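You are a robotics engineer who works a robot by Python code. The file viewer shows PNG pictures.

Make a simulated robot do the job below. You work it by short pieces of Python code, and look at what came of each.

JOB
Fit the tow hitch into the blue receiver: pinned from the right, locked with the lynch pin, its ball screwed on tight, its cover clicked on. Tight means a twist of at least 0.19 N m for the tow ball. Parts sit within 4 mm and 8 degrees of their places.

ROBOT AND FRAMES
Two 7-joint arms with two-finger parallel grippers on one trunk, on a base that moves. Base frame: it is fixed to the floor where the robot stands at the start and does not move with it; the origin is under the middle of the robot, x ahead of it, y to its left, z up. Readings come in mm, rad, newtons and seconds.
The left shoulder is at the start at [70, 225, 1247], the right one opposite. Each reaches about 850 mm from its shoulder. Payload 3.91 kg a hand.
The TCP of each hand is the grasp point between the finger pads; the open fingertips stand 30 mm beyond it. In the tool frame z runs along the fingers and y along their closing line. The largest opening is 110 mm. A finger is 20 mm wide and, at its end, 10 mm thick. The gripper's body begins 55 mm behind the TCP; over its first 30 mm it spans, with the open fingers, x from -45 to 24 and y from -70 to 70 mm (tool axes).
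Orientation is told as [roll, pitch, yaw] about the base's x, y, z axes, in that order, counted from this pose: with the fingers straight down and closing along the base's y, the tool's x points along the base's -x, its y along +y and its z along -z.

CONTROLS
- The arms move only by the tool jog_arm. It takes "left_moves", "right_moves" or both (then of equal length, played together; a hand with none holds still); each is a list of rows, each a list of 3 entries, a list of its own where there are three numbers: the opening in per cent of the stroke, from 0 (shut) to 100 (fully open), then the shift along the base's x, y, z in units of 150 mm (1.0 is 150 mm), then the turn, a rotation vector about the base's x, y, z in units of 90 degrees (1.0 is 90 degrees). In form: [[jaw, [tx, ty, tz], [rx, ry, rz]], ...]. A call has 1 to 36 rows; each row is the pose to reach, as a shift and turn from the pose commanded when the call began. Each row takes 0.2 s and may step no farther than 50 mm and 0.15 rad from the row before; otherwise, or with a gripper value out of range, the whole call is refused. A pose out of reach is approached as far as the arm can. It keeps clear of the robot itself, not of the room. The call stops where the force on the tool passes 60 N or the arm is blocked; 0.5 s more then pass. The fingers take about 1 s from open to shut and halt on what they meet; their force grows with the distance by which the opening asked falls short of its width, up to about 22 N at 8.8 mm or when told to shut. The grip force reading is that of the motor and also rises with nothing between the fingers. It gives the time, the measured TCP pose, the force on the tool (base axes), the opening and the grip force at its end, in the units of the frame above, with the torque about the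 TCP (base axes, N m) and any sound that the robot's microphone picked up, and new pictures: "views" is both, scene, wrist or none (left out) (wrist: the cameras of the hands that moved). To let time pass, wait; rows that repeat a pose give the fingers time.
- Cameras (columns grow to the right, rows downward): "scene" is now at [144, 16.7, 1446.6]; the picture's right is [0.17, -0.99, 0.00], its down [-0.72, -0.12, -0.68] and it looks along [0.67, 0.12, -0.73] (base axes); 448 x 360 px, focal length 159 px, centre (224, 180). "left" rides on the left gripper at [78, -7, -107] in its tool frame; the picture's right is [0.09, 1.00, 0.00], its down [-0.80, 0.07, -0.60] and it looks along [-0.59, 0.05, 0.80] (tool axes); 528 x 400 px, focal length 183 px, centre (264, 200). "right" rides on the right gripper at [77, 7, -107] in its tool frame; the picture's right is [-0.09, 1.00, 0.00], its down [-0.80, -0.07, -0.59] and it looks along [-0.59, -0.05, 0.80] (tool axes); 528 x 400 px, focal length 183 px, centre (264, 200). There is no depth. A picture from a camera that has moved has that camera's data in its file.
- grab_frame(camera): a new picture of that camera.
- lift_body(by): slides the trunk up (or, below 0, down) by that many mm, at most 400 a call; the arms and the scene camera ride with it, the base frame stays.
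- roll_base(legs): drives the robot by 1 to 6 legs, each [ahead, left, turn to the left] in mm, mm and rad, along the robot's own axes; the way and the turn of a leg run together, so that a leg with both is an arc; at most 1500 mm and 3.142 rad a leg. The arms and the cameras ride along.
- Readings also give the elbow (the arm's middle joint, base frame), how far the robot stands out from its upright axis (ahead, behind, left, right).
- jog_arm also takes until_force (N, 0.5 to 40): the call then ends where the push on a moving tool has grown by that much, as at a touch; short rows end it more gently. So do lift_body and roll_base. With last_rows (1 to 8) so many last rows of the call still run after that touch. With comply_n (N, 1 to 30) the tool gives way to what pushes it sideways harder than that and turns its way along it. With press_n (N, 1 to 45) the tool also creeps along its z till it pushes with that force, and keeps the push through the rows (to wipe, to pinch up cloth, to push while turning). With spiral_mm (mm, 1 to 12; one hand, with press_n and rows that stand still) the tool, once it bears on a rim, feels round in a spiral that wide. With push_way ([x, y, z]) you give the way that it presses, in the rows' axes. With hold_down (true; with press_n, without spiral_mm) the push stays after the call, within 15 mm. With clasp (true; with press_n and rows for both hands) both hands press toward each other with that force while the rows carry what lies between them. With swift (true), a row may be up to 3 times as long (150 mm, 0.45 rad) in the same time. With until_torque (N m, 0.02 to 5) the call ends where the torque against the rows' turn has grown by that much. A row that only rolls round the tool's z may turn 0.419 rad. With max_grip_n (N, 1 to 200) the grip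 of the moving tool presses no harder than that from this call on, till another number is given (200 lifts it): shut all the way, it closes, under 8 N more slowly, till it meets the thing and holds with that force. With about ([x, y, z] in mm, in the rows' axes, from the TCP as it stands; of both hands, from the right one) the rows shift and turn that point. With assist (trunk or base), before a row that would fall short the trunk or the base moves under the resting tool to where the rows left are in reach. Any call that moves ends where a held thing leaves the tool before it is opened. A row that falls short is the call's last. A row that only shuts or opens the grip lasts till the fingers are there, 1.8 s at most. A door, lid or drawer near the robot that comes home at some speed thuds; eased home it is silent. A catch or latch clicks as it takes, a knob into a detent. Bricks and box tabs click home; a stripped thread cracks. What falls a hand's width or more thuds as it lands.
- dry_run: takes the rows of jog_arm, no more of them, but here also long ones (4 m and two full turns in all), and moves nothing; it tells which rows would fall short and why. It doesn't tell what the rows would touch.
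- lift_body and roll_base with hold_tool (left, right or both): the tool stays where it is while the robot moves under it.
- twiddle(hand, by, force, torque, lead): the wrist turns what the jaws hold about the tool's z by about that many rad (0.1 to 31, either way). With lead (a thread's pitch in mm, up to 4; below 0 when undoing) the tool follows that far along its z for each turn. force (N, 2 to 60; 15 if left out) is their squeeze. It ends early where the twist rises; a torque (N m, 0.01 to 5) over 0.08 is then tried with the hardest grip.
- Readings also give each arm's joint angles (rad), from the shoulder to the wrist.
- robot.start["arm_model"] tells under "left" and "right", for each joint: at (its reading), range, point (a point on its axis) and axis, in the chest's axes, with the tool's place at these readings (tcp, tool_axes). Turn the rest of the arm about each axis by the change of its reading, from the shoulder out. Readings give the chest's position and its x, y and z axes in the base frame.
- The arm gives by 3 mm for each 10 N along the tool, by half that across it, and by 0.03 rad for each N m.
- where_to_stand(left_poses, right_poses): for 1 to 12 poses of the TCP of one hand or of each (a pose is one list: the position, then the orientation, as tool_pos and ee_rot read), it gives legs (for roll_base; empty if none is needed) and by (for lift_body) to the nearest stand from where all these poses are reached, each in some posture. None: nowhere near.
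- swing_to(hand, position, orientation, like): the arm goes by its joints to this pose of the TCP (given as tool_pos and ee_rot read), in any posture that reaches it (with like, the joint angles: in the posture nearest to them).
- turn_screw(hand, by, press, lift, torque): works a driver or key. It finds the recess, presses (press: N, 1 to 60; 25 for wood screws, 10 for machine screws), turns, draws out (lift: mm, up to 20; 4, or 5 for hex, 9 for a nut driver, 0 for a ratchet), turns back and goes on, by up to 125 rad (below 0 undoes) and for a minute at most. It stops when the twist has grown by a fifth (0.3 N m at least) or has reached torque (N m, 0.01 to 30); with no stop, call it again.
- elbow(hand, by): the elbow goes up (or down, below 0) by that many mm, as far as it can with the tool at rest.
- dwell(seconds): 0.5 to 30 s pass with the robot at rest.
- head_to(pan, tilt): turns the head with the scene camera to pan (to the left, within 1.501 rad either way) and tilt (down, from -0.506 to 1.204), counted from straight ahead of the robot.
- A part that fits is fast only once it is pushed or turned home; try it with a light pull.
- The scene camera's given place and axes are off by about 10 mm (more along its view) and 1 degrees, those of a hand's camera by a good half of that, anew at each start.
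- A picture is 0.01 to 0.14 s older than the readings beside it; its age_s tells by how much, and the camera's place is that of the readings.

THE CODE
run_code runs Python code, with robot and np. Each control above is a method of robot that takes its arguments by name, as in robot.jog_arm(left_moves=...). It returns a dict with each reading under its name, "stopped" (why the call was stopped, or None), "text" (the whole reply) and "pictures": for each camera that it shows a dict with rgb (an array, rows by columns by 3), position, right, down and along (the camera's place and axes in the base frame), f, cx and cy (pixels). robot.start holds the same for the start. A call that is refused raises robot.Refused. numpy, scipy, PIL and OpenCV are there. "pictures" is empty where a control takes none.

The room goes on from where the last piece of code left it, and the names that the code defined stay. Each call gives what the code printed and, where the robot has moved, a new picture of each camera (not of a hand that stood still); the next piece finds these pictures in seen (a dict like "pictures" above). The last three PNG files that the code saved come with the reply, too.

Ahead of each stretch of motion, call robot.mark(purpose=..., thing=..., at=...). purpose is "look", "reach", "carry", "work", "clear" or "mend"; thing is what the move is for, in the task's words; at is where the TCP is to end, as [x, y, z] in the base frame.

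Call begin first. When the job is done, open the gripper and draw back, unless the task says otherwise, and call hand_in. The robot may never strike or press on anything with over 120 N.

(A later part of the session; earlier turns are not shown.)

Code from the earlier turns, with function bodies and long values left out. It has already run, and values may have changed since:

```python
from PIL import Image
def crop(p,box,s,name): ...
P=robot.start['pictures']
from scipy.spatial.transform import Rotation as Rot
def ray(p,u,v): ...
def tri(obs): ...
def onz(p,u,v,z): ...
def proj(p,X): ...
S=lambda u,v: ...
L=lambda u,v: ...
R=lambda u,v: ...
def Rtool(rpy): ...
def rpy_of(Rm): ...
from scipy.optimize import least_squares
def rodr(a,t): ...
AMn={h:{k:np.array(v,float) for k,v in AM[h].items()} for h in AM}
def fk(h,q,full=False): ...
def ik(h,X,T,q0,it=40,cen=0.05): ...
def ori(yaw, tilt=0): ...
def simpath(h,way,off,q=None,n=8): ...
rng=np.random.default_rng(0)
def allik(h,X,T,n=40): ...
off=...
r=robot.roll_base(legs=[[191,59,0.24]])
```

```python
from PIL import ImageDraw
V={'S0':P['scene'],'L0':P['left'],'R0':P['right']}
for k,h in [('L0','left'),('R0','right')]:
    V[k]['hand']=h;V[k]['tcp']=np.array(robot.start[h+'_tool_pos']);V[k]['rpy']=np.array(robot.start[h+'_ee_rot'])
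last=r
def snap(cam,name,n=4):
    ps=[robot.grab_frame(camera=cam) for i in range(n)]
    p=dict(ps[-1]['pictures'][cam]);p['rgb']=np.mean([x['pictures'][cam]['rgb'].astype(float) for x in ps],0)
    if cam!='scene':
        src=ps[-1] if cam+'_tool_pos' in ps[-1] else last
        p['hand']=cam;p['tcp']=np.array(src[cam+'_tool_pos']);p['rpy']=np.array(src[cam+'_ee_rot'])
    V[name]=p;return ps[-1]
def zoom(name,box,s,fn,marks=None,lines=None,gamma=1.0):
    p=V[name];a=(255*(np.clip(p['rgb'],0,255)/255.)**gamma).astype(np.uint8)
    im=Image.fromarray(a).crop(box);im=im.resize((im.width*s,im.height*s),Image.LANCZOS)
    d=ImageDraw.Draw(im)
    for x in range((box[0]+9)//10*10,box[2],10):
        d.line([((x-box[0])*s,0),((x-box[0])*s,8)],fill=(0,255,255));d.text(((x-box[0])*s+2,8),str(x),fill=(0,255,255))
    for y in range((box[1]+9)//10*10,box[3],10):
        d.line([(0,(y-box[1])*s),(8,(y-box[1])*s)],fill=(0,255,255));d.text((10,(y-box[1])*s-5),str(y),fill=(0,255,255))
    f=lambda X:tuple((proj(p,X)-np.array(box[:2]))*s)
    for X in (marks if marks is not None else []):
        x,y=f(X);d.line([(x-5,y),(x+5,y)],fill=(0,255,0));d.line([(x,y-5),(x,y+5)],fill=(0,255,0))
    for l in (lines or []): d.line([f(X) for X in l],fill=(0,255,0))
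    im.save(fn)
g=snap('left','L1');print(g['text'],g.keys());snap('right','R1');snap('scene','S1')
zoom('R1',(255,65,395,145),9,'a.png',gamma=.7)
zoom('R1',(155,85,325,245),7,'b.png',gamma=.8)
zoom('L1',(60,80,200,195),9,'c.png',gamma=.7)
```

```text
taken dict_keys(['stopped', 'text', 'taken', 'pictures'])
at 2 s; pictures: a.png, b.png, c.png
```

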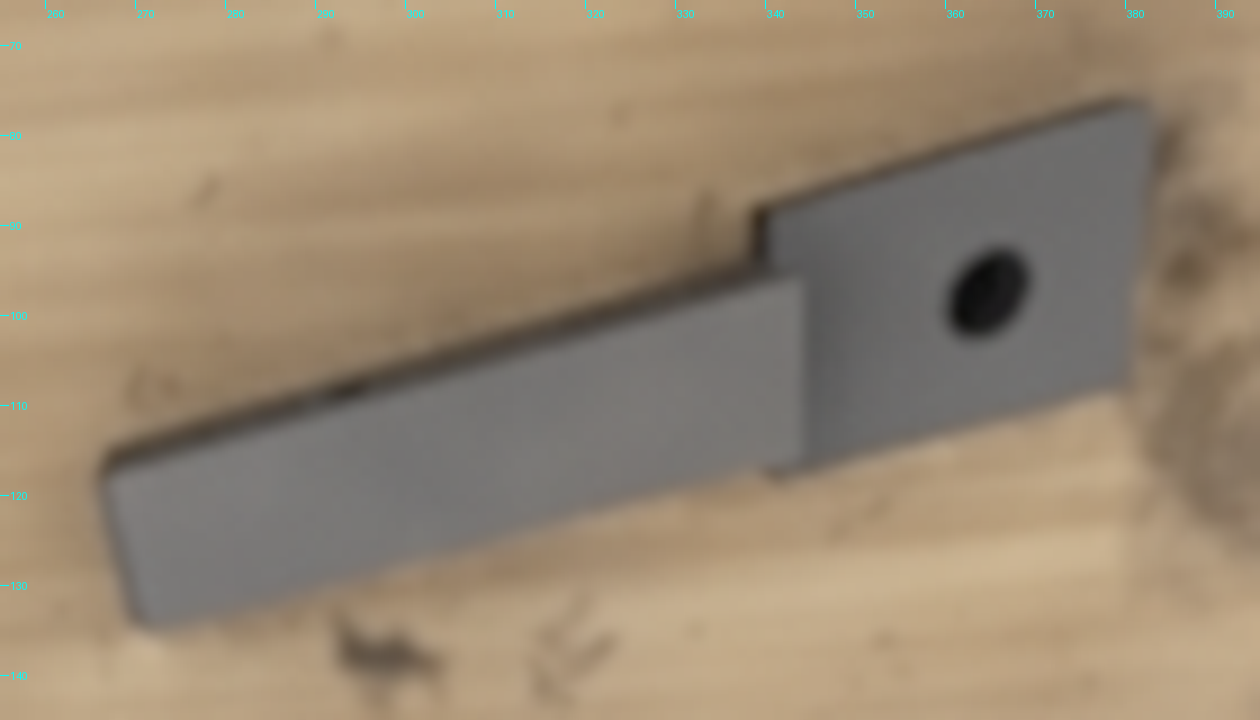

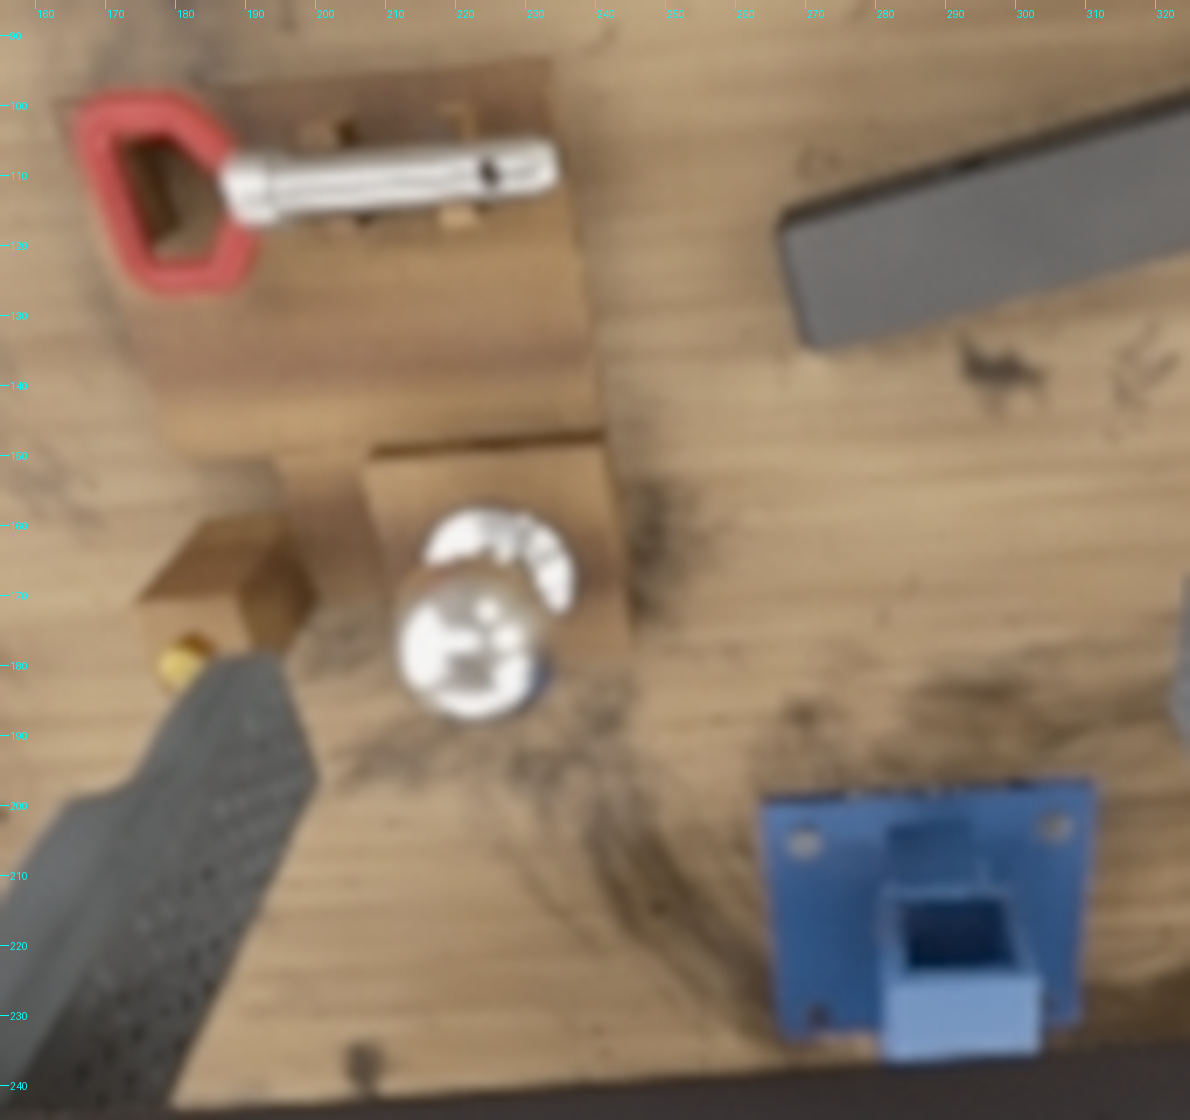

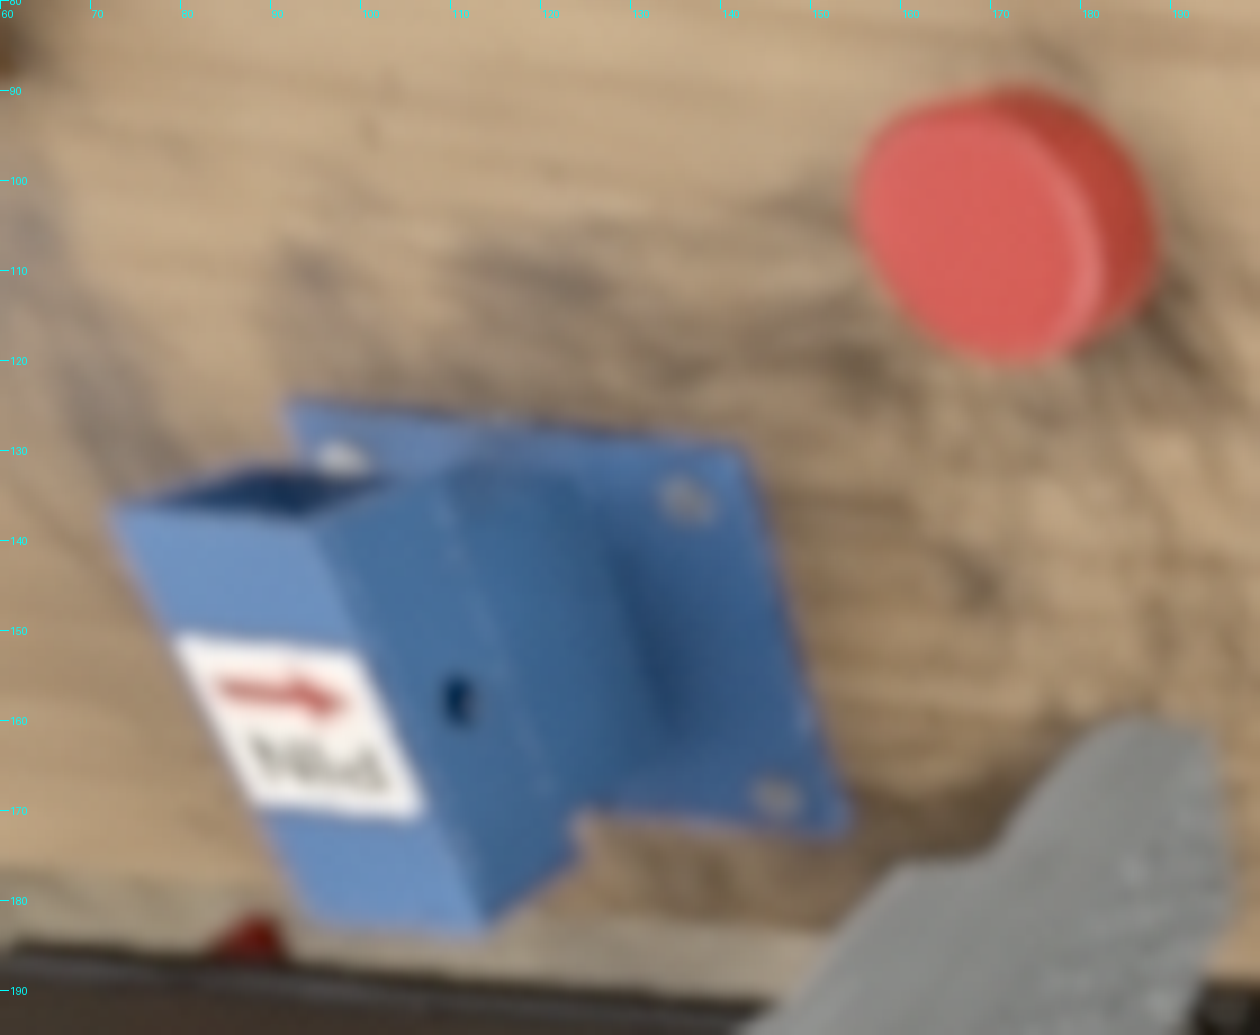

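```python
zoom('S1',(185,160,325,280),9,'a.png',gamma=.7)
zoom('L1',(0,0,180,100),7,'b.png',gamma=.7)
zoom('R1',(255,150,385,245),9,'c.png',gamma=.7)
```

```text
at 2 s; pictures: a.png, b.png, c.png
```

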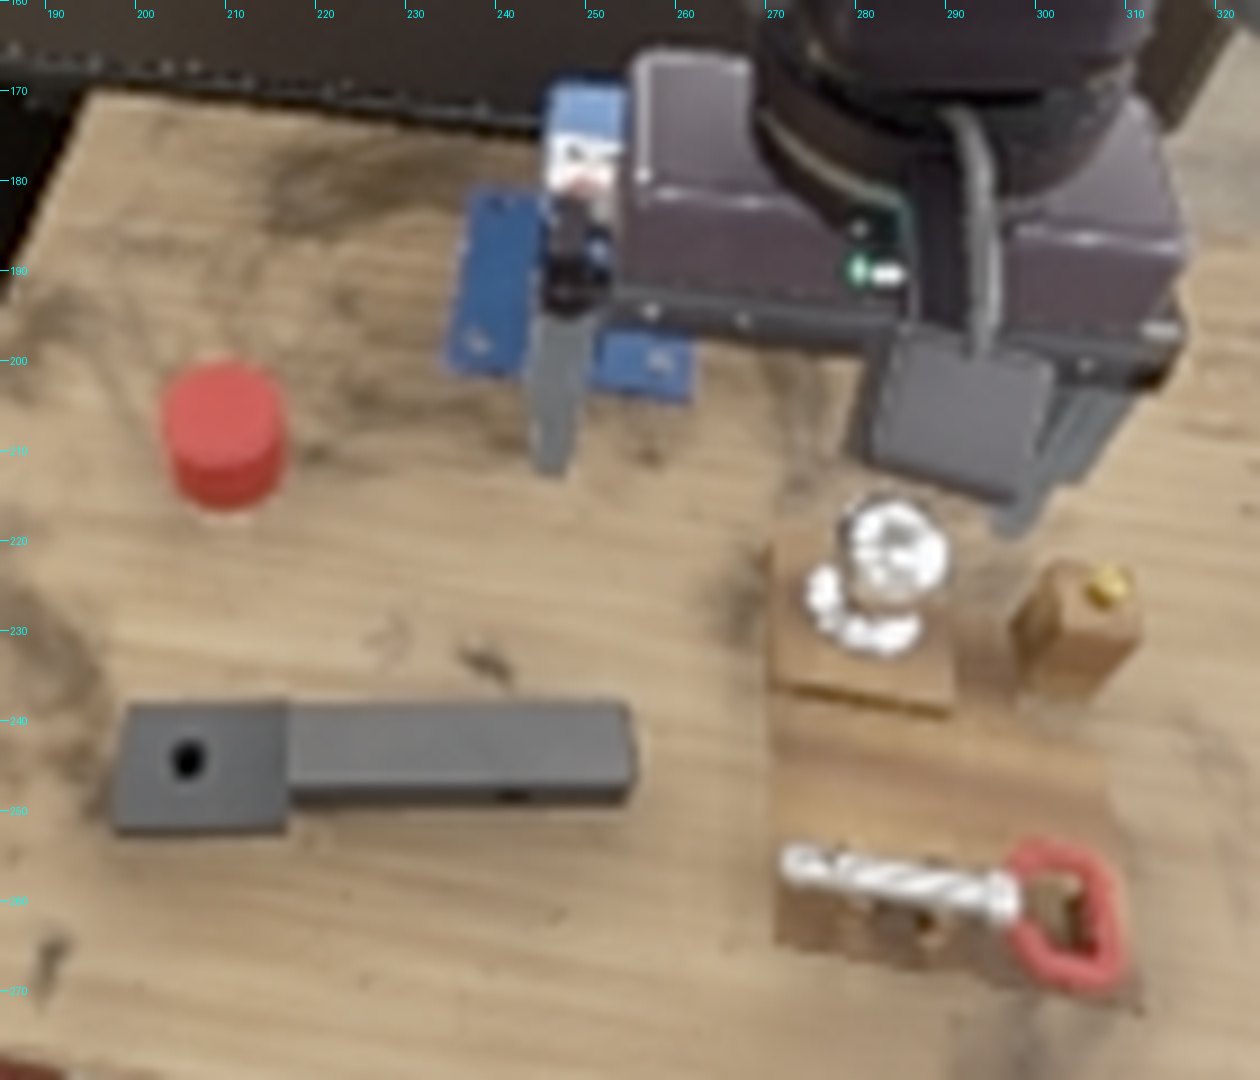

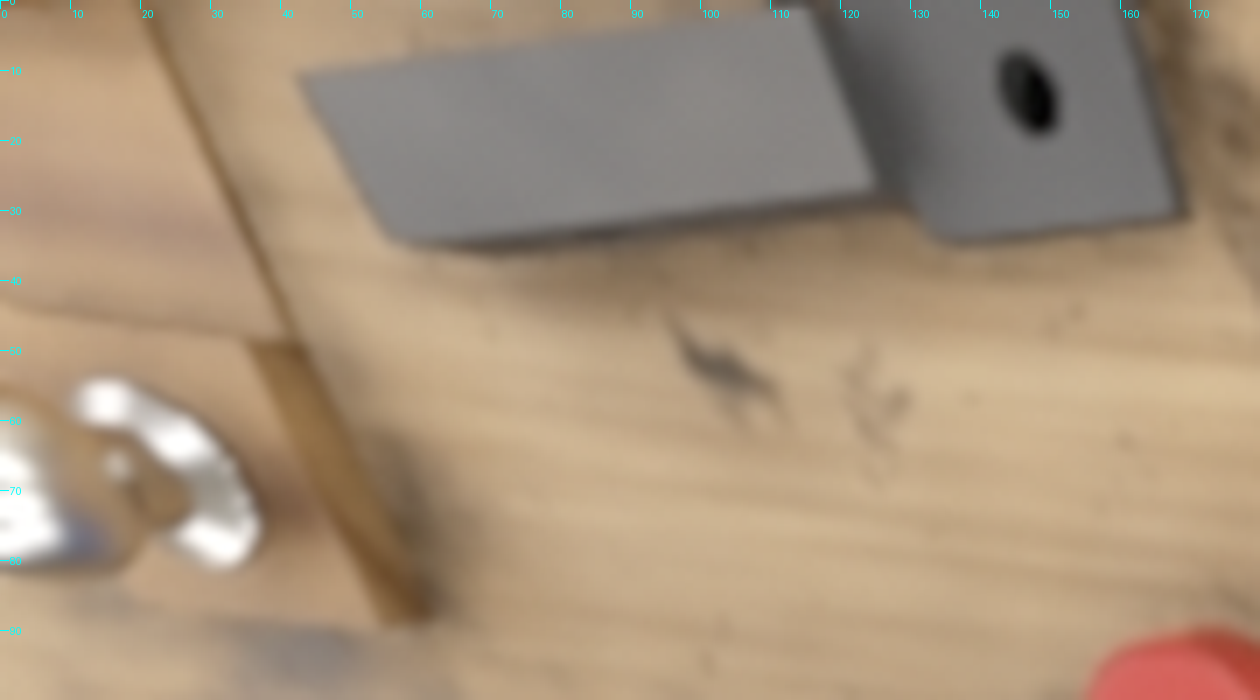

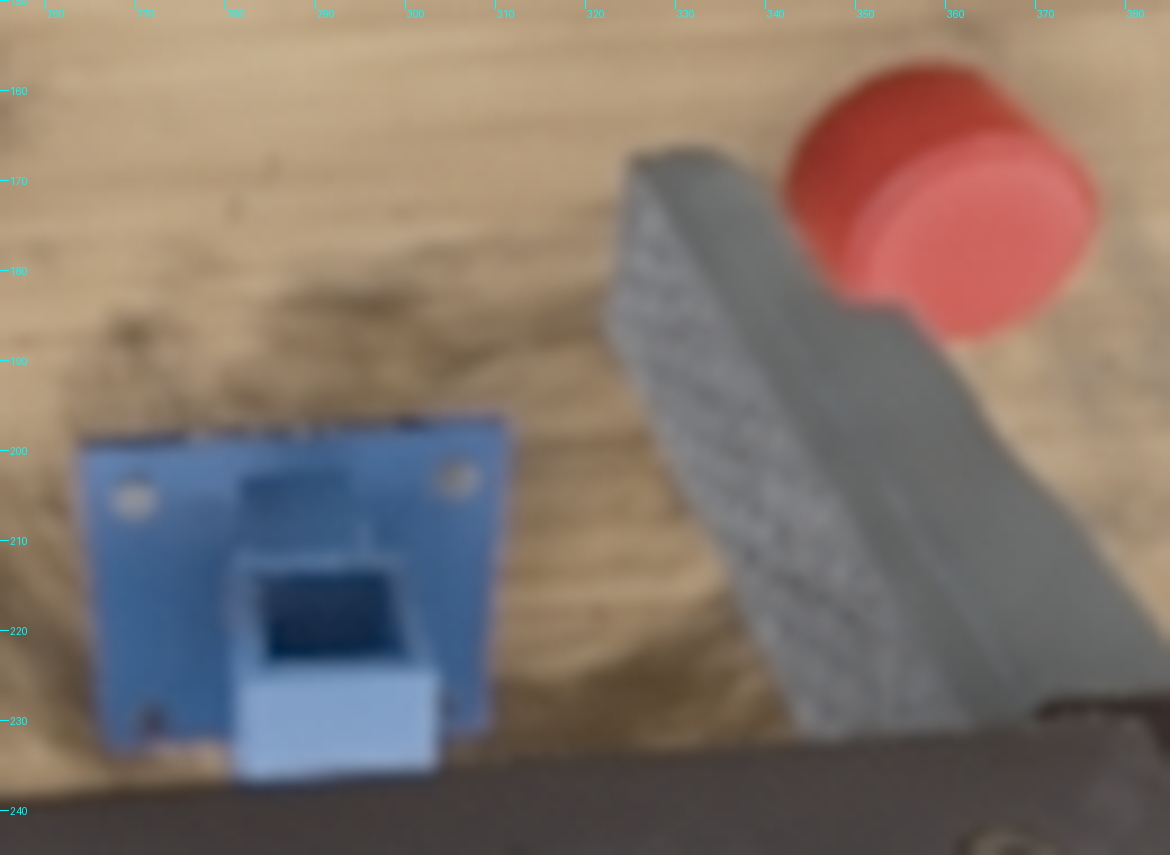

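```python
zoom('L1',(110,150,410,270),5,'a.png',gamma=.6)
zoom('R1',(110,155,410,275),5,'b.png',gamma=.6)
for k in ['L0','L1','R0','R1']:
    p=V[k];T=Rtool(p['rpy']);print(k,T.T@(p['position']-p['tcp']),(T.T@np.array([p['right'],p['down'],p['along']]).T).T.round(4).tolist())
```

```text
L0 [  76.51   -6.13 -106.22] [[0.0881, 0.9961, -0.0005], [-0.8005, 0.0705, -0.5951], [-0.5927, 0.0529, 0.8037]]
L1 [  75.31   -7.06 -106.82] [[0.0876, 0.9962, 0.002], [-0.8014, 0.0716, -0.5941], [-0.5919, 0.0504, 0.8045]]
R0 [  77.      7.39 -107.01] [[-0.087, 0.9962, 0.0008], [-0.8008, -0.0695, -0.5949], [-0.5925, -0.0524, 0.8038]]
R1 [  77.07    7.21 -108.61] [[-0.0901, 0.996, 0.0036], [-0.8025, -0.0705, -0.5924], [-0.5897, -0.0563, 0.8056]]
at 2 s; pictures: a.png, b.png
```

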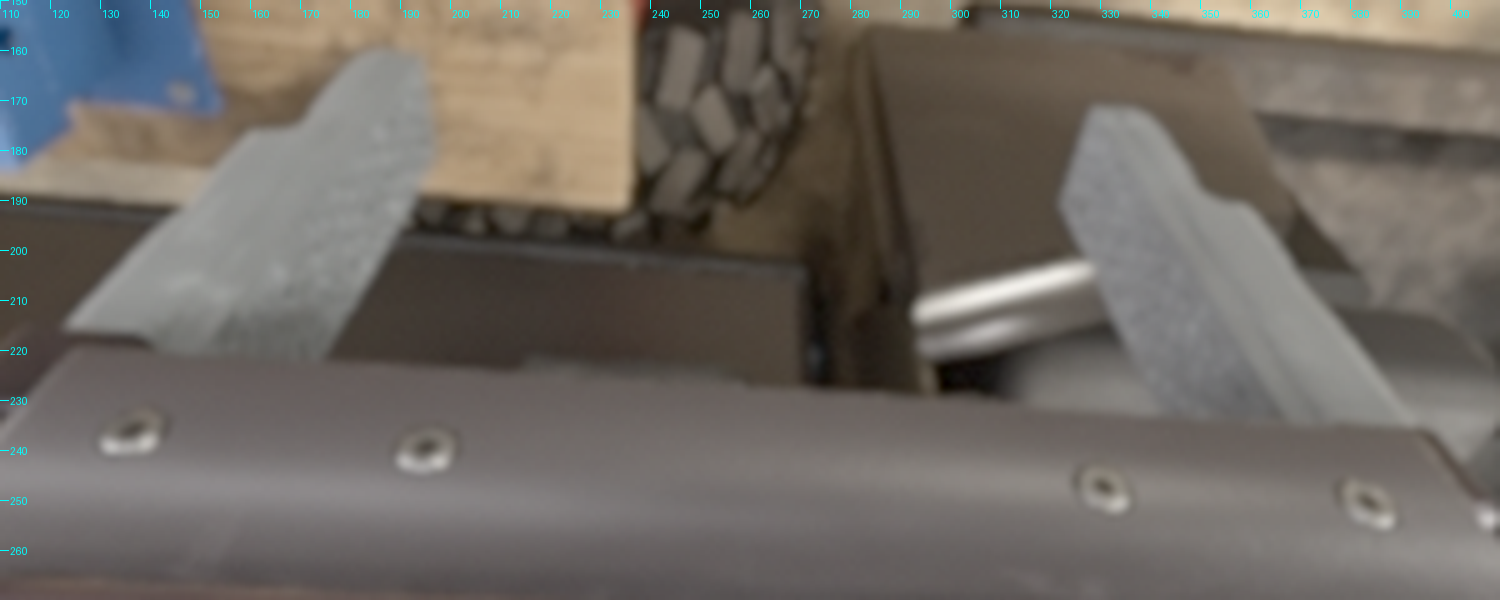

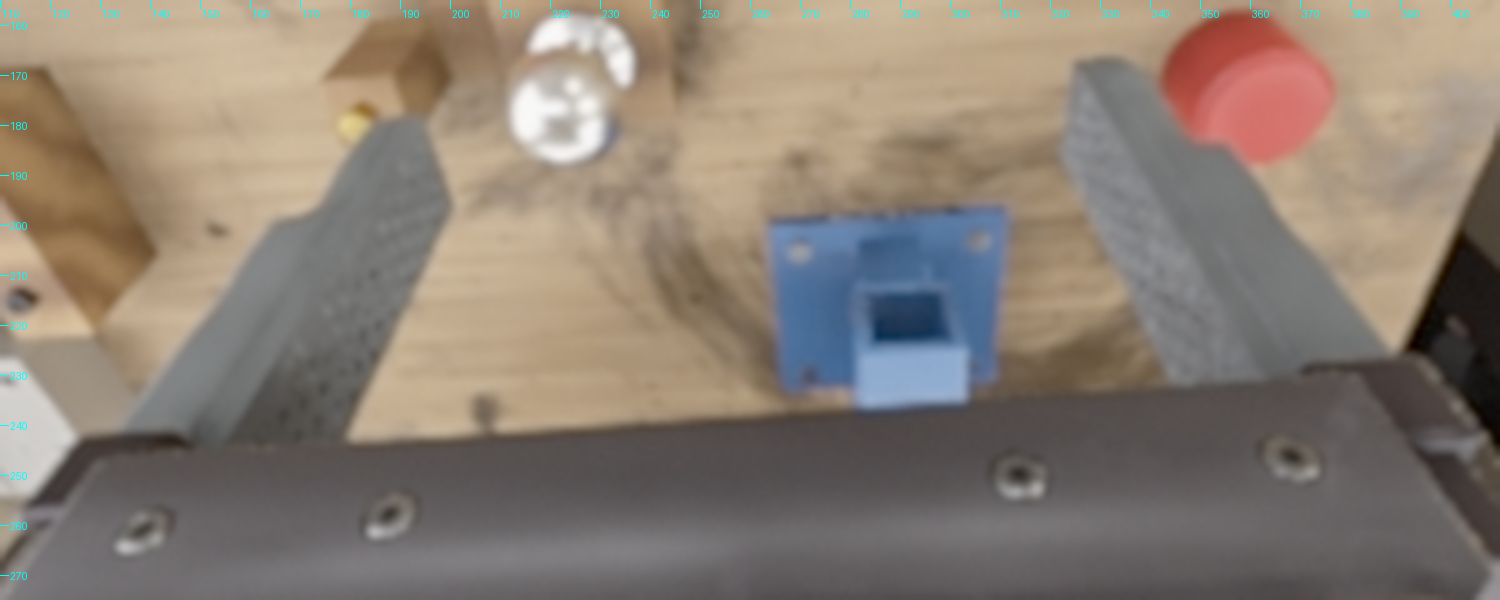

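```python
def orth(M):
    u,s,vt=np.linalg.svd(M);return u@vt
MN={'left':(np.array([77,-7,-107.]),orth(np.array([[0.0872,0.9962,0],[-0.801,0.070,-0.5946],[-0.5923,0.0518,0.804]]).T)),
    'right':(np.array([77,7,-107.]),orth(np.array([[-0.0872,0.9962,0],[-0.801,-0.070,-0.5946],[-0.5923,-0.0518,0.804]]).T))}
TH=np.radians(13.7);RT=Rot.from_euler('z',TH).as_matrix()
toT=lambda X:np.asarray(X,float)@RT
toB=lambda X:np.asarray(X,float)@RT.T
rv=lambda w:Rot.from_rotvec(w).as_matrix()
def prep(p):
    if 'raw' in p:return
    C=orth(np.array([p['right'],p['down'],p['along']]).T);p['raw']=(np.array(p['position']),C)
    if 'hand' in p:
        m,M=MN[p['hand']];T2=C@M.T;T1=Rtool(p['rpy']);T=orth(T1+T2)
        p['X']=(p['tcp']+p['position']-T@m)/2;p['T']=T
    else: p['X'],p['T']=p['raw']
MN['scene']=(np.zeros(3),np.eye(3))
OBS={}
def ob(view,box,s,sig=.5,**kw):
    for k,(u,v) in kw.items(): OBS[(view,k)]=(box[0]+u/s,box[1]+v/s,sig)
GR={'left':[(194.5,161.5),(197.3,181),(328.3,171),(321.6,190.5),(136.4,236),(195.3,239.6),(330.6,247.2),(383.6,250.3)],
    'right':[(195,179),(200.4,196),(324.7,167.7),(322,185.3),(138.6,260.8),(188.2,257.8),(313.8,250),(368.2,246.3)]}
ob('S0',(140,130),7,.6,hole=(259,521),cover=(251,327),ball=(671,307),lynch=(790,303),pintip=(627,487),pl_nl=(218,567),pl_fl=(216,502),sh_f=(530,431),sh_n=(538,467),r_tfl=(440,184),r_tfr=(498,182),r_tbl=(433,89),r_tbr=(498,87),b_nl=(399,288),b_nr=(557,280),b_fl=(404,184),knot=(760,165),k2=(188,650))
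ob('L0',(70,70),5,.5,hole=(840,203),cover=(935,498),lynch=(218,556),pintip=(360,283),pinhole=(325,287),pl_nl=(878,124),pl_fl=(915,231),sh_f=(527,364),sh_n=(494,307),r_tfl=(698,700),r_tfr=(625,712),b_nl=(806,598),b_nr=(620,621),b_fl=(847,742),s_nl=(785,624),s_nr=(645,641),s_fl=(820,732),sr_n=(740,207),sr_f=(770,266),k1=(666,367))
ob('R0',(250,130),5,.5,hole=(882,179),cover=(918,441),pintip=(366,335),pinhole=(332,346),pl_nl=(953,103),pl_fl=(954,196),sr_n=(797,207),sr_f=(804,262),shole_n=(574,272))
ob('R1',(255,65),9,.4,hole=(988,293),pl_nl=(1155,103),pl_fl=(1128,385),sh_n=(104,478),sh_f=(135,637),sr_n=(805,274),sr_f=(806,452),shole_n=(343,392),k1=(385,655))
ob('R1',(155,85),7,.4,pintip=(557,163),pinhole=(489,173),lynch=(180,666),ball=(473,640),knot=(364,1065))
ob('R1',(255,150),9,.4,cover=(975,237),b_nr=(78,446),b_nl=(513,420),s_nr=(134,498),s_nl=(456,479),s_fr=(153,719),b_fl=(488,735),r_tfr=(237,681),r_tfl=(438,671),r_bfr=(235,558),r_bfl=(405,555))
ob('L1',(60,80),9,.4,cover=(980,232),r_tfr=(108,510),r_tfl=(312,527),r_tbl=(487,933),r_tbr=(305,922),r_bfl=(432,474),r_bbl=(585,852),rhole_l=(460,700),b_nr=(283,400),b_nl=(745,447),b_fl=(856,835),s_nl=(685,500),s_fl=(775,797),s_nr=(343,461))
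ob('L1',(0,0),7,.5,hole=(1028,93),sh_n=(297,75),sh_f=(392,243),sr_n=(808,8),sr_f=(877,187),pl_fl=(1177,212),k1=(722,370))
ob('S1',(185,160),9,.4,hole=(187,760),pl_nl=(113,828),pl_fl=(128,705),sh_f=(628,702),sh_n=(637,783),sr_n=(290,787),sr_f=(290,703),shole_n=(513,795),cover=(223,413),b_nl=(445,370),b_nr=(692,399),b_fl=(472,188),s_nl=(477,342),s_nr=(658,361),s_fl=(497,204),r_tbl=(552,82),ball=(893,552),lynch=(1107,585),pintip=(782,861),k2=(52,958))
CONS=[]  # extra constraints: f(points dict)->array
def bundle(verbose=True):
    global PT,MT,GP
    views=sorted({v for v,k in OBS})
    for v in V: prep(V[v])
    names=sorted({k for v,k in OBS if sum(1 for a,b in OBS if b==k)>1})
    X0=np.array([tri([(V[v],*OBS[(v,k)][:2]) for v in views if (v,k) in OBS])[0] for k in names])
    cams=['left','right','scene']
    ov={v:([names.index(k) for k in names if (v,k) in OBS],np.array([OBS[(v,k)] for k in names if (v,k) in OBS]).reshape(-1,3)) for v in views}
    g0=np.array([10,55,30,24,-60,35,65.])
    def unpack(x):
        m={c:(MN[c][0]+x[6*i:6*i+3],MN[c][1]@rv(x[6*i+3:6*i+6]/1000)) for i,c in enumerate(cams)}
        return m,x[18:25],x[25:25+6*len(views)].reshape(-1,6),x[25+6*len(views):].reshape(-1,3)
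    def pj(c,C,X,p):
        Y=(X-c)@C;return Y[:,:2]/Y[:,2:]*p['f']+[p['cx'],p['cy']]
    def cam(p,m,d):
        mm,M=m[p.get('hand','scene')];T=rv(d[3:]/1000)@p['T'];return p['X']+d[:3]+T@mm,T@M
    def res(x,rep=False):
        m,g,dv,X=unpack(x);out=[]
        out.append(x[:18]/np.array([4,4,4,7,7,7]*2+[8,8,15,14,14,14]))
        out.append((g-g0)/[1.5,.4,.7,5,10,20,20])
        out.append((dv/[.5,.5,.5,1.3,1.3,1.3]).ravel())
        G=np.array([[g[0],-g[1],g[2]],[-g[0],-g[1],g[2]],[g[0],g[1],g[2]],[-g[0],g[1],g[2]],[g[3],-g[6],g[4]],[g[3],-g[5],g[4]],[g[3],g[5],g[4]],[g[3],g[6],g[4]]])
        for h in GR:
            e=pj(*m[h],G,V['L0'])-GR[h];out.append((e/np.array([.8]*4+[.3]*4)[:,None]).ravel())
            if rep:print(h,'grip res',np.abs(e).max())
        for v,d in zip(views,dv):
            i,o=ov[v]
            if not len(i):continue
            e=pj(*cam(V[v],m,d),X[i],V[v])-o[:,:2];out.append((e/o[:,2:]).ravel())
            if rep:print(v,'rms %.2f'%np.sqrt((e**2).mean()),d,[(names[a],b.round(1).tolist()) for a,b in zip(i,e) if np.abs(b).max()>1.1])
        D=dict(zip(names,X))
        for c in CONS: out.append(np.atleast_1d(c(D)))
        return np.concatenate(out)
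    x=np.r_[np.zeros(18),g0,np.zeros(6*len(views)),X0.ravel()]
    s=least_squares(res,x,loss='soft_l1',f_scale=2,max_nfev=30)
    m,GP,dv,X=unpack(s.x);MT=m;PT=dict(zip(names,X))
    for v in V:
        c,C=cam(V[v],m,dv[views.index(v)] if v in views else np.zeros(6))
        V[v].update(position=c,right=C[:,0],down=C[:,1],along=C[:,2])
    if verbose:
        res(s.x,True);print(s.x[:18].reshape(3,6),GP)
        for k in names:print(k,toT(PT[k]).round(1))
def fix(name):
    p=V[name];prep(p);mm,M=MT[p.get('hand','scene')];C=p['T']@M
    p.update(position=p['X']+p['T']@mm,right=C[:,0],down=C[:,1],along=C[:,2])
bundle()
```

```text
left grip res 0.909426930355437
right grip res 0.7127876855388706
L0 rms 0.43 [-0.17 -0.07  0.25 -0.36  0.12 -0.53] [('sr_f', [0.3, 1.4])]
L1 rms 0.19 [-0.24  0.02  0.07 -0.01  0.14 -0.1 ] []
R0 rms 0.31 [ 0.08  0.08  0.15  0.34 -0.14 -0.41] []
R1 rms 0.20 [ 0.33 -0.04 -0.51 -0.54 -0.13  0.27] []
S0 rms 0.23 [-0.05  0.06 -0.02  0.17  0.25  0.39] []
S1 rms 0.24 [ 0.06 -0.05  0.01 -0.02 -0.25 -0.45] []
[[-1.58  2.83 -0.27  6.99 -4.05  2.46]
 [ 5.14  3.52 -0.57 -1.55  2.05  7.16]
 [-0.94  1.28  4.28  0.31 -1.97 13.24]] [  9.11  54.93  30.03  24.33 -63.35  24.31  44.39]
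b_fl [881.5  85.3 864.7]
b_nl [761.7  85.1 862.3]
b_nr [759.8 -34.9 864.2]
ball [ 646.2 -100.7  939.3]
cover [692.4 178.8 898.9]
hole [549.3 159.  872.6]
k1 [614.4  47.1 857.8]
k2 [476.  195.9 854.3]
knot [ 878.4 -210.8  867.5]
lynch [ 651.7 -183.5  930.8]
pinhole [544.6 -82.6 892.3]
pintip [544.4 -66.2 890.3]
pl_fl [568.4 191.1 871. ]
pl_nl [521.  182.6 870.4]
r_bfl [754.9  45.7 924.3]
r_tbl [857.7  49.2 969.6]
r_tbr [860.3   1.3 967. ]
r_tfl [755.   46.2 964.4]
r_tfr [755.9   1.9 963.2]
s_fl [865.5  68.8 870.4]
s_nl [775.1  69.3 869.8]
s_nr [772.8 -19.6 872. ]
sh_f [595.5  -9.  886.5]
sh_n [564.8 -13.1 887.7]
shole_n [556.8  34.4 870.2]
sr_f [571.6 122.8 887. ]
sr_n [540.9 117.  887.1]
at 2 s; pictures: none, as the robot has not moved
```

```python
def chest(r): return np.array(r['chest position']),np.array(r['chest axes']).T
def ikT(h,Xt,Tt,q0,it=80):
    c,C=chest(last);return ik(h,C.T@(toB(Xt)-c),C.T@RT@Tt,q0,it)
Th=ori(100.4,30);dh=np.array([np.cos(np.radians(-79.6)),np.sin(np.radians(-79.6)),0])
Gh=np.array([556.2,119.9,892])+7*dh
Hh=Gh-80*Th[:,2];print(Gh,Hh)
q1,e,er,el=ikT('left',Hh,Th,[1.5,1,-1.7,2.27,-.9,-.1,-1.8]);print(q1,e,er)
q0=np.array(last['left_joint angles']);c,C=chest(last)
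for s in np.linspace(0,1,9):
    X,T,pts,ax=fk('left',q0+(q1-q0)*s,True);print(toT(c+C@X).round(),toT(C@T[:,2]),toT(c+C@pts[3]).round(),toT(c+C@pts[5]).round())
for uv in [(165.5,101),(175,126),(180,98),(189,126),(187,111),(194.5,112),(234.5,108.3)]: print(uv,toT(onz(V['R1'],*uv,888)))
```

```text
[557.46 113.01 892.  ] [550.24 152.36 961.28]
[ 1.37  1.19 -1.58  2.33 -0.97 -0.04 -1.9 ] 7.999840332239256e-13 4.3832529198549015e-15
[ 677.  380. 1229.] [ 0. -0. -1.] [ 381.  423. 1474.] [ 677.  380. 1419.]
[ 640.  470. 1213.] [ 0.07  0.01 -1.  ] [ 324.  466. 1460.] [ 627.  469. 1402.]
[ 602.  520. 1166.] [ 0.11 -0.04 -0.99] [ 278.  503. 1425.] [ 581.  527. 1355.]
[ 579.  523. 1101.] [ 0.14 -0.13 -0.98] [ 250.  532. 1377.] [ 553.  547. 1288.]
[ 576.  482. 1038.] [ 0.16 -0.23 -0.96] [ 244.  551. 1324.] [ 546.  527. 1220.]
[584. 408. 991.] [ 0.16 -0.34 -0.93] [ 261.  561. 1274.] [ 553.  473. 1167.]
[589. 316. 967.] [ 0.15 -0.43 -0.89] [ 295.  561. 1237.] [ 560.  397. 1136.]
[579. 225. 961.] [ 0.12 -0.48 -0.87] [ 342.  551. 1218.] [ 556.  316. 1126.]
[550. 152. 961.] [ 0.09 -0.49 -0.87] [ 393.  533. 1221.] [ 533.  246. 1126.]
(165.5, 101) [ 524.01 -179.76  888.  ]
(175, 126) [ 564.27 -178.79  888.  ]
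(180, 98) [ 521.72 -154.06  888.  ]
(189, 126) [ 566.38 -153.68  888.  ]
(187, 111) [ 541.94 -149.05  888.  ]
(194.5, 112) [ 544.56 -136.68  888.  ]
(234.5, 108.3) [544.59 -66.83 888.  ]
at 2 s; pictures: none, as the robot has not moved
```

```python
from scipy.interpolate import PchipInterpolator
CMD={}
def meas(h,r=None):
    r=r or last;return toT(r[h+'_tool_pos']),RT.T@Rtool(r[h+'_ee_rot'])
def resync(h): CMD[h]=[*meas(h),CMD[h][2] if h in CMD else 100.]
def mkrows(h,way,step=40,rstep=.125,n=None,ease=True):
    X0,T0,j0=CMD[h]
    K=[np.r_[0,0,0,0,0,0,j0]]
    for X,T,j in way: K.append(np.r_[np.asarray(X,float)-X0,Rot.from_matrix(T@T0.T).as_rotvec(),j])
    K=np.array(K);d=np.diff(K,axis=0)
    seg=np.maximum(np.maximum(np.linalg.norm(d[:,:3],axis=1)/step,np.linalg.norm(d[:,3:6],axis=1)/rstep),.3)
    t=np.r_[0,np.cumsum(seg)];f=PchipInterpolator(t,K)
    tt=np.linspace(0,t[-1],400);F=f(tt);dd=np.diff(F,axis=0)
    al=np.r_[0,np.cumsum(np.maximum(np.maximum(np.linalg.norm(dd[:,:3],axis=1)/step,np.linalg.norm(dd[:,3:6],axis=1)/rstep),1e-6))]
    N=n or int(np.ceil(al[-1]+(1.2 if ease else 0)))
    w=np.ones(N)
    if ease and N>2: w[0]=.5;w[-1]=.35
    s=np.cumsum(w)/w.sum()*al[-1]
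    return [[float(np.clip(k[6],0,100)),(toB(k[:3])/150).tolist(),(toB(k[3:6])/(np.pi/2)).tolist()] for k in f(np.interp(s,al,tt))]
def rep(h,r=None):
    r=r or last;X,T=meas(h,r)
    print(h,'t',r['time'],'pos',X.round(1),'cmd',CMD[h][0].round(1),'dR',Rot.from_matrix(T@CMD[h][1].T).as_rotvec().round(3).tolist(),'F',toT(r[h+'_contact_force']).round(1),'M',toT(r[h+'_wrist_torque']).round(2),'gap',r[h+'_finger_gap'],'grip',r[h+'_grasp_force'],'q',np.array(r[h+'_joint angles']))
def extra(r):
    known=('time','left_','right_','trunk','robot x','stands','chest','head')
    for l in r['text'].split('\n'):
        if not l.startswith(known) or 'mean' in l:print('   >',l)
def move(left=None,right=None,step=40,rstep=.125,hold=0,ease=True,dry=False,**kw):
    global last
    W={h:w for h,w in [('left',left),('right',right)] if w}
    n=max(len(mkrows(h,w,step,rstep,None,ease)) for h,w in W.items())
    rows={h+'_moves':mkrows(h,w,step,rstep,n,ease) for h,w in W.items()}
    for k in rows: rows[k]+= [rows[k][-1]]*hold
    if dry: print(n,'rows',robot.dry_run(**rows)['text']);return
    last=robot.jog_arm(**rows,**kw)
    for h,w in W.items():
        CMD[h]=[np.array(w[-1][0],float),w[-1][1],w[-1][2]];rep(h)
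        if last['stopped']: resync(h)
    print('stopped:',last['stopped']);extra(last)
    return last
resync('left');resync('right')
Tp=ori(-90,35);Gp=np.array([544,-167,888.])-12*Tp[:,2]
move(right=[(Gp-70*Tp[:,2],Tp,65)],dry=True)
robot.mark(purpose="reach",thing="hitch pin",at=toB(Gp-70*Tp[:,2]).tolist())
move(right=[(Gp-70*Tp[:,2],Tp,65)])
```

```text
15 rows every row is in reach
right t 6.6 pos [ 542.2 -215.3  957.1] cmd [ 544.  -214.   955.2] dR [0.005, 0.0, 0.001] F [-1.2  0.2  1. ] M [-0.   -0.01  0.01] gap 71.0 grip 0.0 q [ 2.02  1.61 -2.25  2.19 -1.04  0.36 -2.53]
stopped: None
   > right joints allow a turn about the tool's z of: [5.411, -0.349]
at 7 s; pictures: scene, right
```

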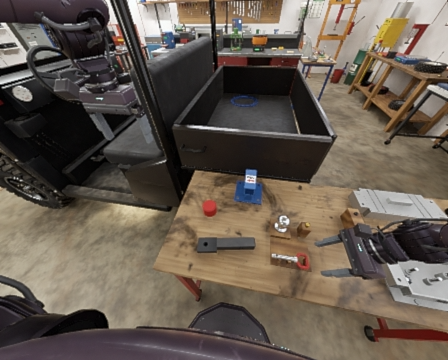

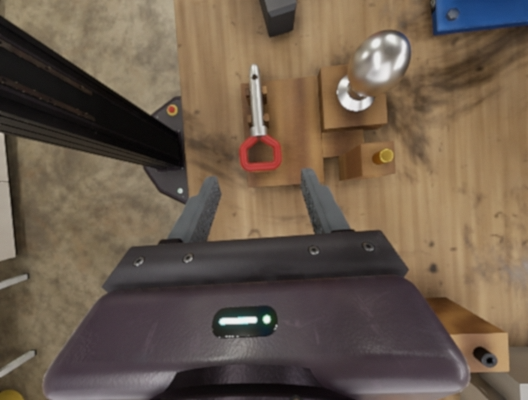

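```python
snap('right','R2');snap('scene','S2')
robot.mark(purpose="reach",thing="tow hitch",at=toB(Hh).tolist())
last=robot.swing_to(hand='left',position=toB(Hh).tolist(),orientation=rpy_of(RT@Th).tolist(),like=q1.tolist())
CMD['left']=[Hh,Th,100.];rep('left');rep('right');print(last['text'])
snap('left','L2');fix('L2');fix('R2');fix('S2')
zoom('R2',(220,0,480,200),5,'a.png',gamma=.8,marks=list(PT.values()))
zoom('L2',(0,0,320,200),4,'b.png',gamma=.7,marks=list(PT.values()))
```

```text
left t 12.2 pos [550.8 152.5 960.1] cmd [550.2 152.4 961.3] dR [0.001, -0.001, 0.003] F [-0.5  0.4  0.4] M [ 0.01 -0.   -0.01] gap 110.0 grip 0.0 q [ 1.32  1.2  -1.53  2.34 -0.98 -0.04 -1.9 ]
right t 12.2 pos [ 542.2 -215.2  957.2] cmd [ 544.  -214.   955.2] dR [0.005, 0.0, 0.001] F [ 0.6 -0.8 -1.4] M [-0.02  0.04 -0.01] gap 71.0 grip 0.0 q [ 2.02  1.61 -2.25  2.19 -1.04  0.36 -2.52]
time: 12.2
left_tool_pos: [499.0, 278.6, 960.1]
left_ee_rot: [-0.001, 0.523, 1.994]
left_contact_force: [-0.6, 0.3, 0.4]
left_wrist_torque: [0.01, 0.0, -0.01]
left_finger_gap: 110.0
left_grasp_force: 0.0
left_joint angles: [1.323, 1.204, -1.534, 2.344, -0.984, -0.044, -1.901]
left_elbow: [248.5, 610.8, 1215.0]
right_tool_pos: [577.8, -80.7, 957.2]
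right_ee_rot: [0.0, 0.616, -1.331]
right_contact_force: [0.8, -0.6, -1.4]
right_wrist_torque: [-0.03, 0.03, -0.01]
right_finger_gap: 71.0
right_grasp_force: 0.0
right_joint angles: [2.021, 1.613, -2.255, 2.19, -1.042, 0.361, -2.525]
right_elbow: [389.2, -409.2, 1235.7]
trunk travel left (down, up): [-742.0, 198.0]
robot x, y, heading: [182.0, 82.7, 0.247]
stands out: [422.0, 265.0, 562.0, 594.0]
chest position: [190.3, 82.0, 1247.0]
chest axes: [[0.9696, 0.2446, -0.0026], [-0.2446, 0.9696, 0.0005], [0.0027, 0.0002, 1.0]]
head pan, tilt: [0.171, 0.817]
at 12 s; pictures: scene, left, a.png, b.png
```

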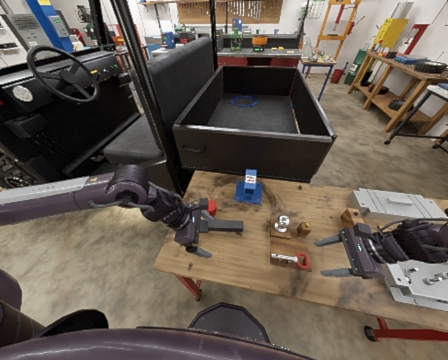

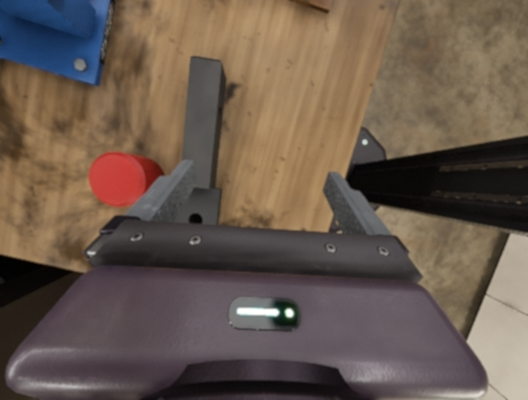

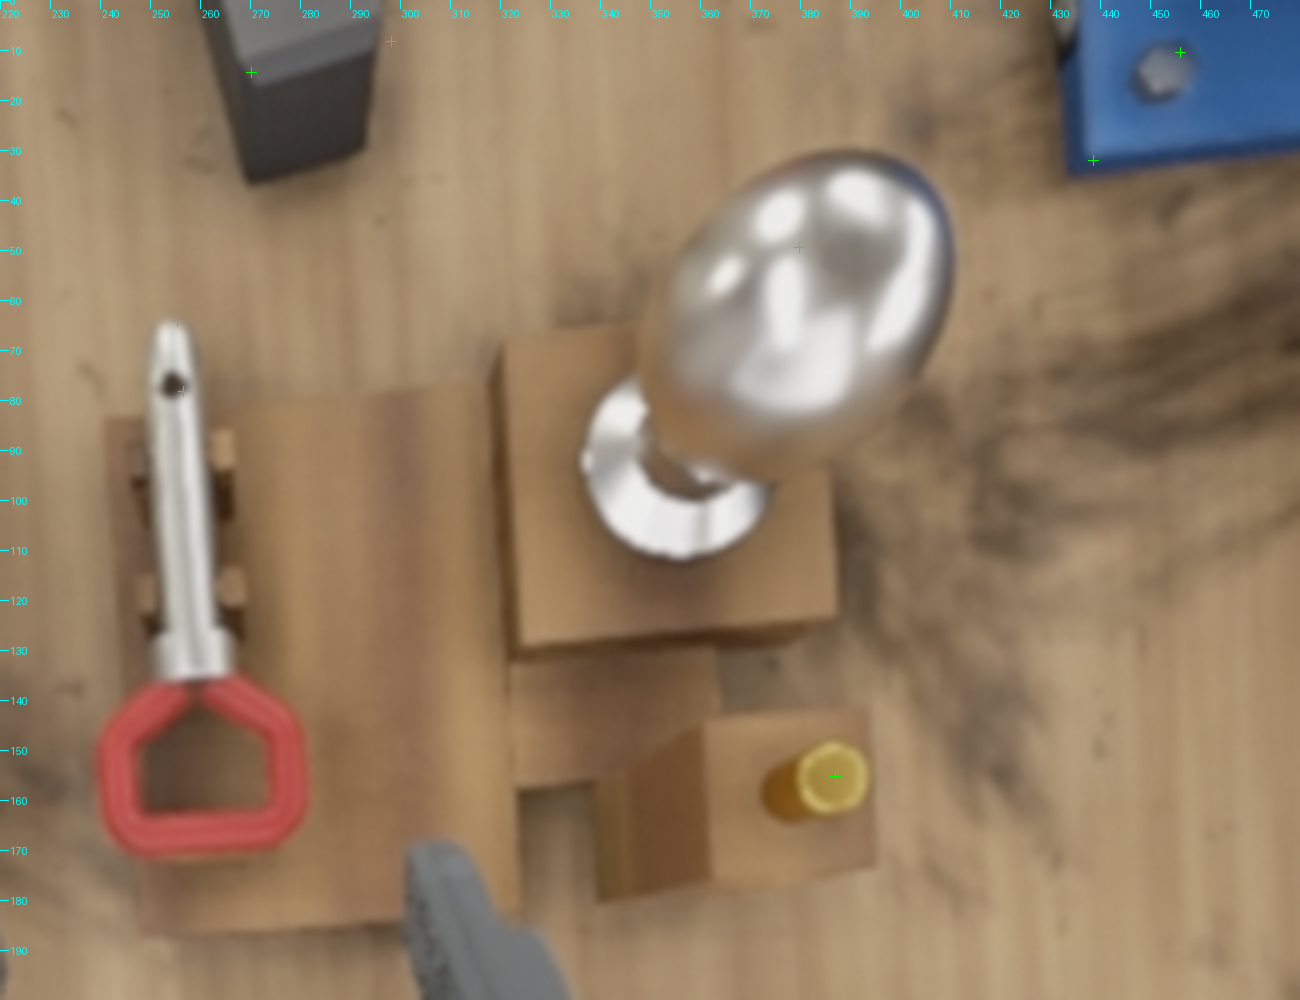

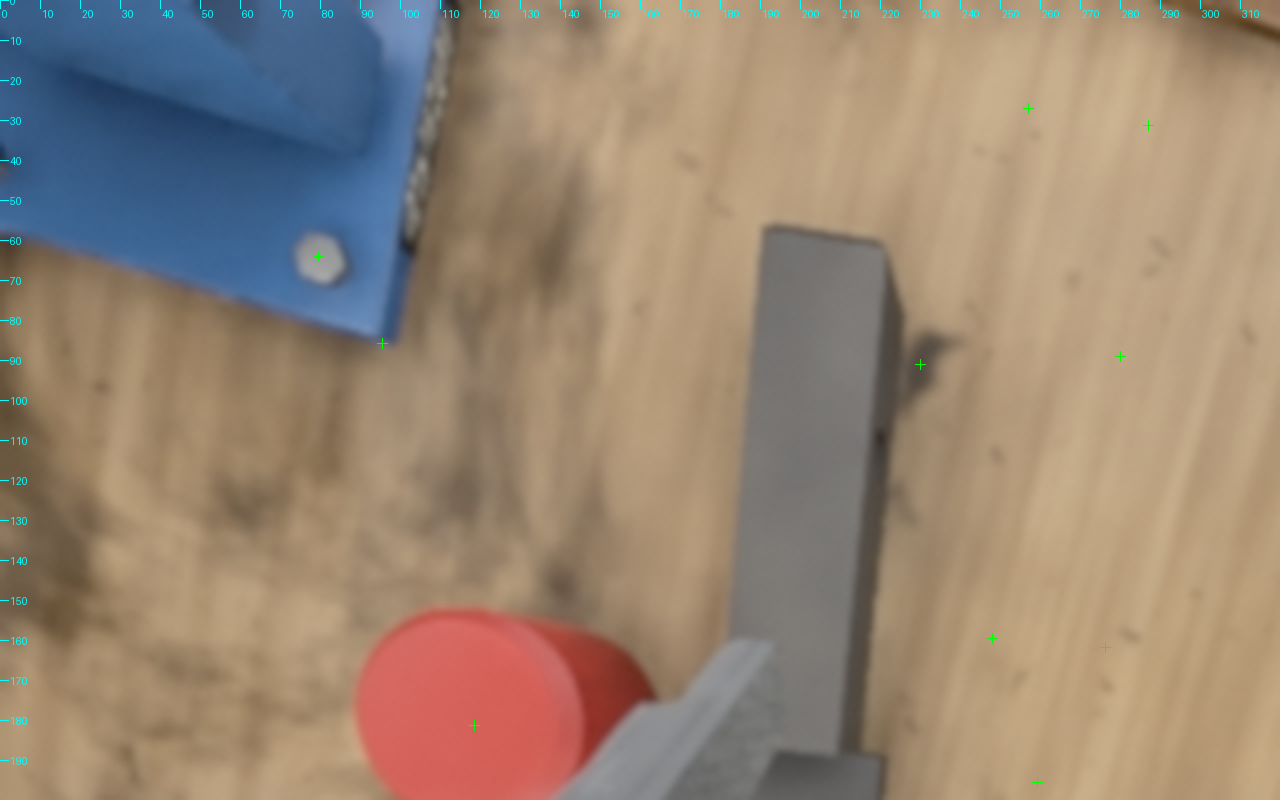

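```python
snap('right','R3');snap('scene','S3');fix('R3');fix('S3')
zoom('L2',(70,40,250,240),6,'a.png',gamma=.7)
zoom('S3',(165,160,325,280),8,'b.png',gamma=.7)
zoom('S2',(165,160,325,280),8,'c.png',gamma=.7)
print(np.abs(V['R3']['rgb']-V['R2']['rgb'])[50:200,230:420].mean())
```

```text
4.659695906432749
at 12 s; pictures: a.png, b.png, c.png
```

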